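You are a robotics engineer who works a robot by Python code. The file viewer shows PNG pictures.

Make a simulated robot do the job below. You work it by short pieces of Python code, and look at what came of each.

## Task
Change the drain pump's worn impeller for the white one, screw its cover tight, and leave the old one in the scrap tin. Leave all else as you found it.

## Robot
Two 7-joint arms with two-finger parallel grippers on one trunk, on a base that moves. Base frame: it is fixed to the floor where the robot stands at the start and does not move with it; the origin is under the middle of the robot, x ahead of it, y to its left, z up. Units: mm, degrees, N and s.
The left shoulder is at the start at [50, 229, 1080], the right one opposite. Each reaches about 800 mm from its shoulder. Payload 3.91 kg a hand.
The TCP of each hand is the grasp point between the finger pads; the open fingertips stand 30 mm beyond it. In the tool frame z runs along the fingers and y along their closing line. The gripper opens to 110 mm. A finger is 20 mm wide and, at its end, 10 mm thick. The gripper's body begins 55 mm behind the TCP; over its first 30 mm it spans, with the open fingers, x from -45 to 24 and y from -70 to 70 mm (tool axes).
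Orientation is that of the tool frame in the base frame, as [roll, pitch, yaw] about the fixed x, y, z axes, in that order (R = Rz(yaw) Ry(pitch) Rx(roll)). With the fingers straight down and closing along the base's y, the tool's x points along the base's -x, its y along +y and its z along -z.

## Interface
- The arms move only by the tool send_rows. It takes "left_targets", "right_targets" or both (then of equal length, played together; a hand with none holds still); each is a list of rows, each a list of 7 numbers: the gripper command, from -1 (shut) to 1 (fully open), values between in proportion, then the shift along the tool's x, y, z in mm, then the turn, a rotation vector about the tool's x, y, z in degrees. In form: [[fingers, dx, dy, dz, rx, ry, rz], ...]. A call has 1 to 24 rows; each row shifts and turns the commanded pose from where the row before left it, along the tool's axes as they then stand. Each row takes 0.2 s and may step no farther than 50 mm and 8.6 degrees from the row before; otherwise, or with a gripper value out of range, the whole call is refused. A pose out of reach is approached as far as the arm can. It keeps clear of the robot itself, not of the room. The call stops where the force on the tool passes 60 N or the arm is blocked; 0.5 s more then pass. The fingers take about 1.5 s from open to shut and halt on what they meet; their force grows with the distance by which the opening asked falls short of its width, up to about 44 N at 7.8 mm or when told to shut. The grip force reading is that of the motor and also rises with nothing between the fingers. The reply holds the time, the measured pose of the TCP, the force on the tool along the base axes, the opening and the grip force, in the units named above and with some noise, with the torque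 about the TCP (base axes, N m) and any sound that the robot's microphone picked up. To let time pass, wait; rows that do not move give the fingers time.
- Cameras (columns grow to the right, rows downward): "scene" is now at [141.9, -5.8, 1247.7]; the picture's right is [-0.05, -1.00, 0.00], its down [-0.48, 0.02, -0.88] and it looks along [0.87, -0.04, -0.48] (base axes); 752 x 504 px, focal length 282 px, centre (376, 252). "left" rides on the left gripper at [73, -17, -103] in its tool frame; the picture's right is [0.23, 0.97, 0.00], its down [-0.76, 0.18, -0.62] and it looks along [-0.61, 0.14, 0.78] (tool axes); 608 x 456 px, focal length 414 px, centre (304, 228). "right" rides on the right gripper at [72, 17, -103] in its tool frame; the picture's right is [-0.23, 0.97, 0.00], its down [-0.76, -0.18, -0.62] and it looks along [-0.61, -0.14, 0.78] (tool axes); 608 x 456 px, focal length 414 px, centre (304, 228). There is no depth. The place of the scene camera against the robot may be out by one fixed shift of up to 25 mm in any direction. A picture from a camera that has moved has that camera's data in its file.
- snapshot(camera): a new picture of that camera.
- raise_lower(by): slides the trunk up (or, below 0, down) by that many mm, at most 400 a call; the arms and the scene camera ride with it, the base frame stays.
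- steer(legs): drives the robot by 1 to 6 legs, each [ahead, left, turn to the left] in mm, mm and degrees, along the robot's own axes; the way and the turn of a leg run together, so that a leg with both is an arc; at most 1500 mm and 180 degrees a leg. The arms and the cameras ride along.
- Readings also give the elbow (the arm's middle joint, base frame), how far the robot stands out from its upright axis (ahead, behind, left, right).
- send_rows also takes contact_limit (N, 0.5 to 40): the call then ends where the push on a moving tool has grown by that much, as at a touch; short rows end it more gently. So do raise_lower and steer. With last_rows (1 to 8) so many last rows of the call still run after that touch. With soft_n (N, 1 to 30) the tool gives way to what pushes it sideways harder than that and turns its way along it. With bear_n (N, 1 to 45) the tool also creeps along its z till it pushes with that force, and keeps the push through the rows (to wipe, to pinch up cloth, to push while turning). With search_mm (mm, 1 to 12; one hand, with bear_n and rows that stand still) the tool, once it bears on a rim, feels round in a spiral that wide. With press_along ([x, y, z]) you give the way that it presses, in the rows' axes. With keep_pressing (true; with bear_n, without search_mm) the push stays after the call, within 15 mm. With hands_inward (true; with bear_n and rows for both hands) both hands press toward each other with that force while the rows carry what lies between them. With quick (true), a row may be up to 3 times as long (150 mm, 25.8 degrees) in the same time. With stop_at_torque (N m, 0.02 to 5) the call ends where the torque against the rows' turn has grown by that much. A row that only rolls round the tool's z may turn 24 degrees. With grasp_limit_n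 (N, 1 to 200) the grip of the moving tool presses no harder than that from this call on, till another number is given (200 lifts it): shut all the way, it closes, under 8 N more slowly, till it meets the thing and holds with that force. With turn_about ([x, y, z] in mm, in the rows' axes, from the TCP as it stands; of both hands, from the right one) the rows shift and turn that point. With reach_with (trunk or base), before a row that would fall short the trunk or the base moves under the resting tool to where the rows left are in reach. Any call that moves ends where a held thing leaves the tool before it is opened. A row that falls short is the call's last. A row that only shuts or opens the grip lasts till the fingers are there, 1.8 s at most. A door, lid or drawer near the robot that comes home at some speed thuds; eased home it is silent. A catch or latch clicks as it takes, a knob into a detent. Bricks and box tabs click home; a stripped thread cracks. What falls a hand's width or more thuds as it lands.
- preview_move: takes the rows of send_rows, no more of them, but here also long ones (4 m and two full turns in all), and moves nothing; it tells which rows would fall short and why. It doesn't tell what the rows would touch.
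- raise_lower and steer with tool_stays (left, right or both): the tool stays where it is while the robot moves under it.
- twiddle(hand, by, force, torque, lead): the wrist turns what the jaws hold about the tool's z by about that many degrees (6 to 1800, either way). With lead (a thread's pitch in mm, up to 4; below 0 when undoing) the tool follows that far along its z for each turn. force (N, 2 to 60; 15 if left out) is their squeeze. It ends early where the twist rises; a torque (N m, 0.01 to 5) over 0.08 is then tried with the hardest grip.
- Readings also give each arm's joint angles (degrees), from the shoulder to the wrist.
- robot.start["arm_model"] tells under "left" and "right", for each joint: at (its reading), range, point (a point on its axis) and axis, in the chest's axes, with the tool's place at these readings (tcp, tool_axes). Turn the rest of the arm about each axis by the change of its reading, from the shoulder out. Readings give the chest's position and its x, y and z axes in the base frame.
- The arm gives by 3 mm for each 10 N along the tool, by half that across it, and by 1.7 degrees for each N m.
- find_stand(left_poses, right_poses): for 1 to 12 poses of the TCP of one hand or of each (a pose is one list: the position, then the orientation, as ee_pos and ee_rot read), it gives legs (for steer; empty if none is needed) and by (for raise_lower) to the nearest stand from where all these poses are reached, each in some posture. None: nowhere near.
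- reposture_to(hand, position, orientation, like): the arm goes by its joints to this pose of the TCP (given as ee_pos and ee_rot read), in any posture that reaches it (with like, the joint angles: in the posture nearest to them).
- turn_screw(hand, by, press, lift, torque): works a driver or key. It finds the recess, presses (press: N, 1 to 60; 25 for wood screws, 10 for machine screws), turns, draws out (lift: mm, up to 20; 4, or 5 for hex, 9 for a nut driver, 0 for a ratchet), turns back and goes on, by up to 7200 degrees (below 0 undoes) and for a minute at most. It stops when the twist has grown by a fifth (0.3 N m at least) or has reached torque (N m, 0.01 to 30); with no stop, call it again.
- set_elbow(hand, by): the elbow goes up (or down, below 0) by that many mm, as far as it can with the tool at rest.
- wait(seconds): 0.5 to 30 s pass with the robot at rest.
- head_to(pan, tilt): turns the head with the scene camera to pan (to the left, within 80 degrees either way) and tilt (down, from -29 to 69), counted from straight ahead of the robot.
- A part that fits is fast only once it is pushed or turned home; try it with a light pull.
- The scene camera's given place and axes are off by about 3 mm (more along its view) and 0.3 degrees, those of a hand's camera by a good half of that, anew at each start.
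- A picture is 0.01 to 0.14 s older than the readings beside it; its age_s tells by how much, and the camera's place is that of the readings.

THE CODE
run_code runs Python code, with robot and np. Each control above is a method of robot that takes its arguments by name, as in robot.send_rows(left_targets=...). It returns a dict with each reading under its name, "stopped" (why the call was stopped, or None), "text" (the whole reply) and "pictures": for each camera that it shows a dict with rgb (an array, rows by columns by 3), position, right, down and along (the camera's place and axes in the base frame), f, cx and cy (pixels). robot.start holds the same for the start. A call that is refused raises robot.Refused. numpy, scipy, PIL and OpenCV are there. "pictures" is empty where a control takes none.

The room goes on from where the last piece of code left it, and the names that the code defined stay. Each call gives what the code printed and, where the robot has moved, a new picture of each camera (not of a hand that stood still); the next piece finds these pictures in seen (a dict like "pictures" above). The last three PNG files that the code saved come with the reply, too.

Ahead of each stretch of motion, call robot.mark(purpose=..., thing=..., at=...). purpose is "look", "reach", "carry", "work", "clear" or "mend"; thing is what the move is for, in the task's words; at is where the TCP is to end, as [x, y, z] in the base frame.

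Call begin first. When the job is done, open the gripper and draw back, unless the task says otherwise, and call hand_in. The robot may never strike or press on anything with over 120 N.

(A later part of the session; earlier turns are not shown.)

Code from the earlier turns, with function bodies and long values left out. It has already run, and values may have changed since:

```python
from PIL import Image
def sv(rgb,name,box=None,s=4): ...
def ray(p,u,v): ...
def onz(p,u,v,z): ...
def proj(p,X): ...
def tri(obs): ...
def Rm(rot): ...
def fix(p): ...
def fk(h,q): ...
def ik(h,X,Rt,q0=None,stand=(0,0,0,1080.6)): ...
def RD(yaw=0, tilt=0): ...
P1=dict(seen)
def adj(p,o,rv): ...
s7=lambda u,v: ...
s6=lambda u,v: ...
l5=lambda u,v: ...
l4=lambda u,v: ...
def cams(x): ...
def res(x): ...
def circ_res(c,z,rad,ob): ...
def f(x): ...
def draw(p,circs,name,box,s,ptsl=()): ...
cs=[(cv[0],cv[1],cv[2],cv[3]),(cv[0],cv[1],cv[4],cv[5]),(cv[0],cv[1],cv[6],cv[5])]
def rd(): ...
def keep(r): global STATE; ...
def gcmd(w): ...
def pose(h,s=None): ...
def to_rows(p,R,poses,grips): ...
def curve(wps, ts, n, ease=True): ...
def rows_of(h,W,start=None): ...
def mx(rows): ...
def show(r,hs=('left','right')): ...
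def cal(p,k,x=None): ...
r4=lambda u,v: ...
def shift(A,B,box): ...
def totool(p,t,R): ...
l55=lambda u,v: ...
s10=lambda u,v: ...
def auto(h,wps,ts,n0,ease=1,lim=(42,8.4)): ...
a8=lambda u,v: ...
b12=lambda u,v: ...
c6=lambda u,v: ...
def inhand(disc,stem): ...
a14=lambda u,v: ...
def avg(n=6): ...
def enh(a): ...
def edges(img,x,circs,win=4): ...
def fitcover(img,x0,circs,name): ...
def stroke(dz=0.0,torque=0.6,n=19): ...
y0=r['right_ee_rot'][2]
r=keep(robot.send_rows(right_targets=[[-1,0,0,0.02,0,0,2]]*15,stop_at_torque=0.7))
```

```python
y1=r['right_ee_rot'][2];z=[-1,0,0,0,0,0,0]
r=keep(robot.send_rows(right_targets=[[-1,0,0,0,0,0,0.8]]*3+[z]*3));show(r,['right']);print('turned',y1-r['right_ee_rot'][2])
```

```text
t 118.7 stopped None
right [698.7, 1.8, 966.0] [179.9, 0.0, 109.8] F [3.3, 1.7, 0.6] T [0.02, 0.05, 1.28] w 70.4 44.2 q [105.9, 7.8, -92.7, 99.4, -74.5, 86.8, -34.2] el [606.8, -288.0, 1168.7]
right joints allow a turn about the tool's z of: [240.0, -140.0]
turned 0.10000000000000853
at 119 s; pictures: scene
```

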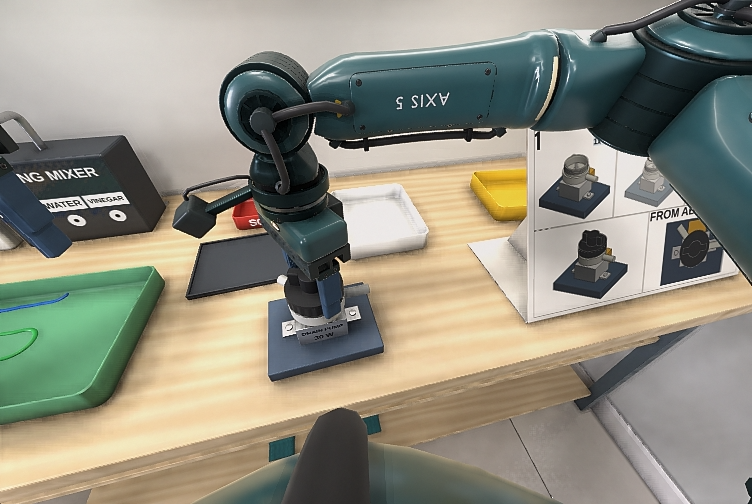

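```python
robot.mark(purpose="clear",thing="drain pump's cover",at=[625,-215,1085])
r=keep(robot.send_rows(right_targets=[[gcmd(92),0,0,0,0,0,-2]]));show(r,['right'])
t,R=pose('right');yw=r['right_ee_rot'][2]-180
a=auto('right',[[*t,yw,0,92],[t[0],t[1]-1,1022,yw+6,0,100],[675,-95,1068,-42,0,110],[625,-215,1085,-15,0,110]],[0,.3,.65,1],13,ease=.8);print(len(a),mx(a))
r=keep(robot.send_rows(right_targets=a));show(r)
```

```text
t 119.5 stopped None
right [697.9, -0.0, 967.1] [179.9, 0.0, 109.4] F [0.7, 0.0, -0.1] T [0.0, -0.01, -0.03] w 92.4 0.0 q [105.9, 7.9, -92.7, 99.7, -74.5, 86.8, -33.7] el [606.8, -288.0, 1168.7]
right joints allow a turn about the tool's z of: [240.0, -140.0]
14 (np.float64(39.9), np.float64(7.9))
t 122.8 stopped None
left [744.2, 251.7, 1075.4] [179.9, 0.1, 165.3] F [-0.4, 0.5, -0.2] T [-0.01, 0.01, 0.0] w 70.1 0.0 q [112.2, 69.0, -78.3, 117.3, -66.4, 114.3, -125.3] el [631.5, 498.5, 1133.4]
right [626.6, -215.0, 1086.1] [179.8, 0.0, 164.9] F [0.0, -0.2, 0.5] T [0.03, 0.01, 0.01] w 107.5 0.1 q [117.2, 47.9, -83.1, 115.1, -61.0, 105.5, -107.7] el [455.7, -448.9, 1186.2]
right joints allow a turn about the tool's z of: [310.0, -70.0]
at 123 s; pictures: scene, right
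```

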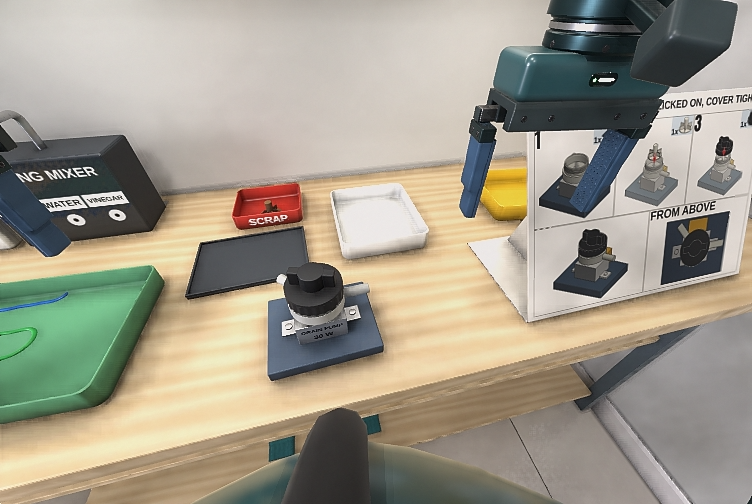

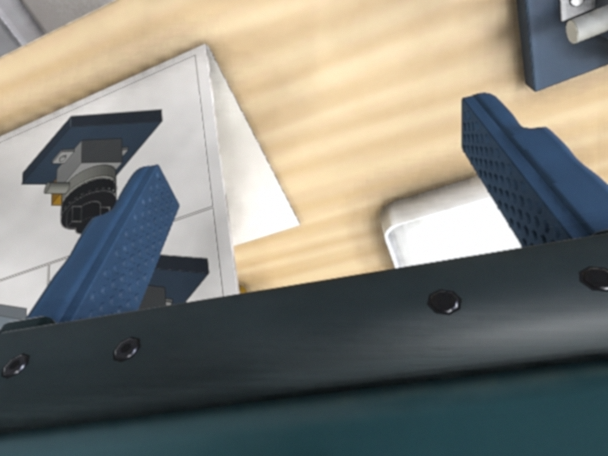

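```python
F=seen['scene']
box=(220,170,400,390)
im=Image.new('RGB',(1440,880))
im.paste(Image.fromarray(P1['scene']['rgb']).crop(box).resize((720,880),Image.LANCZOS),(0,0))
im.paste(Image.fromarray(F['rgb']).crop(box).resize((720,880),Image.LANCZOS),(720,0));im.save('a.png')
draw(cal(F,'S'),cs,'b.png',(260,240,390,360),8)
for nm,bx in dict(plateL=(258,350,300,388),green=(120,255,175,300),card=(515,270,570,330),tray=(330,215,430,262),mat=(183,255,230,302),tin=(240,213,306,232)).items(): print(nm,shift(P1['scene'],F,bx))
```

```text
plateL [0.24 0.24 1.  ]
green [0.57 0.55 1.  ]
card [-0.39  0.56  0.99]
tray [0.03 0.36 1.  ]
mat [0.31 0.25 0.99]
tin [0.15 0.58 0.98]
at 123 s; pictures: a.png, b.png
```

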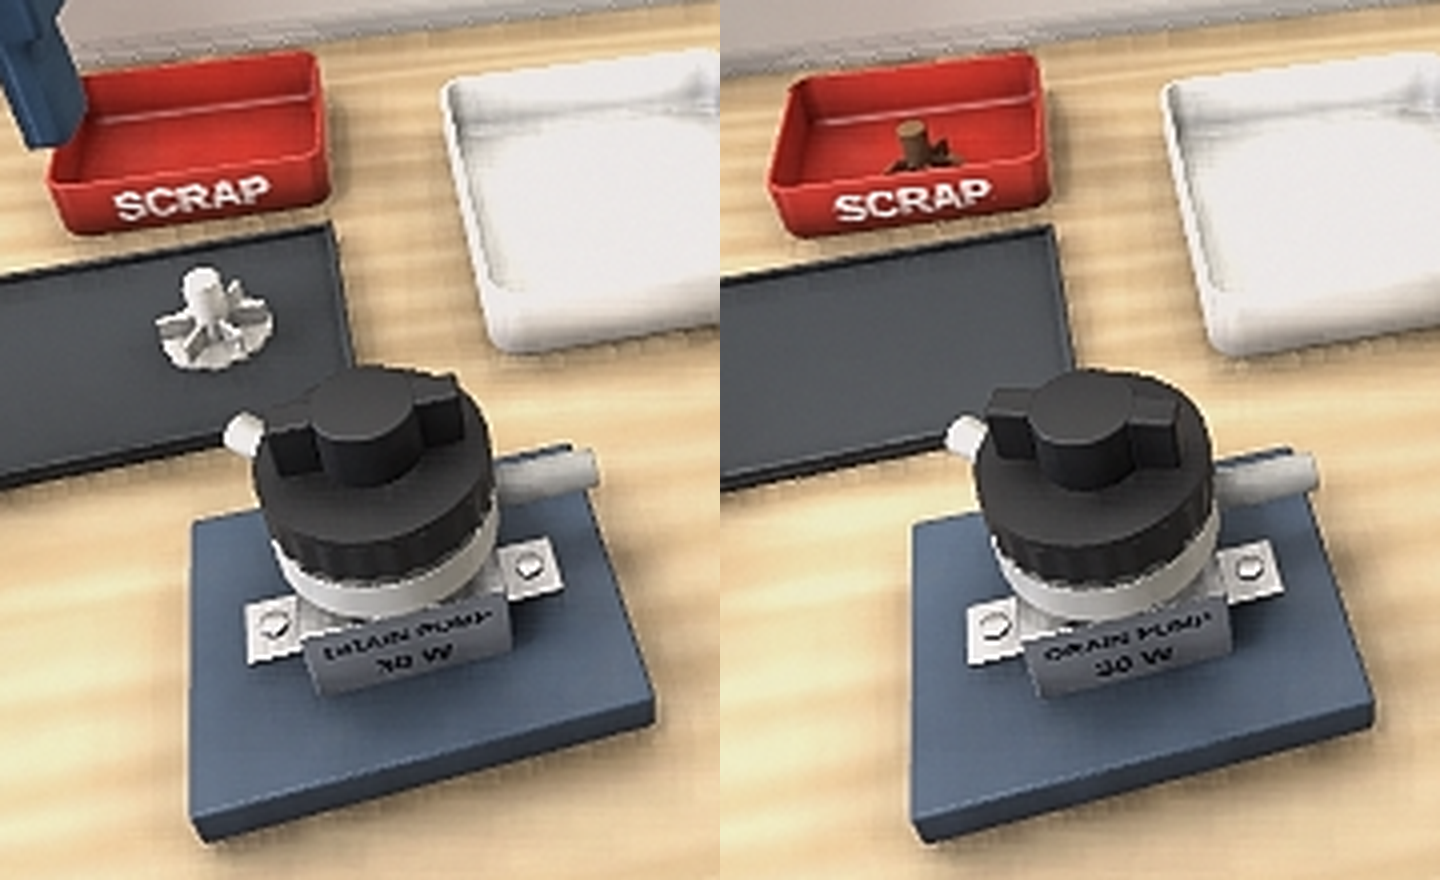

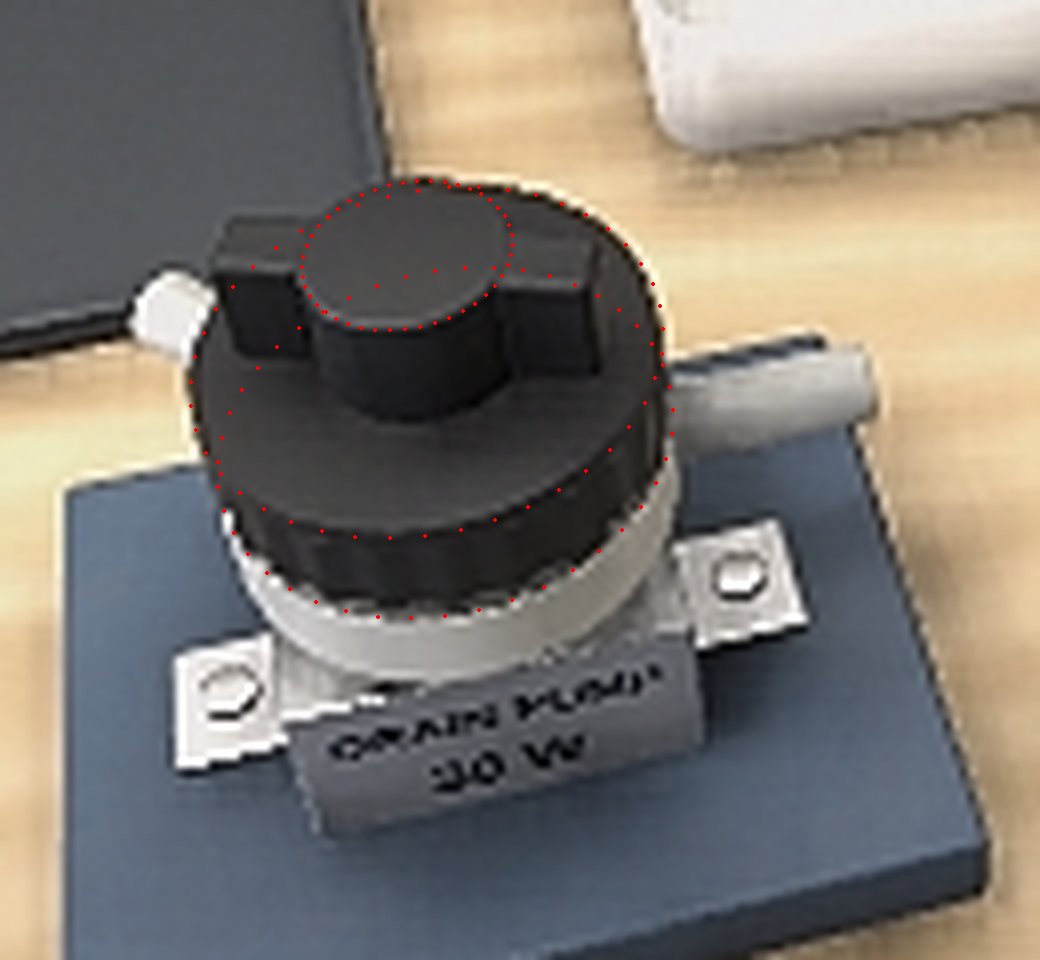

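Request:
hand_in()

```text
Handed in.
```

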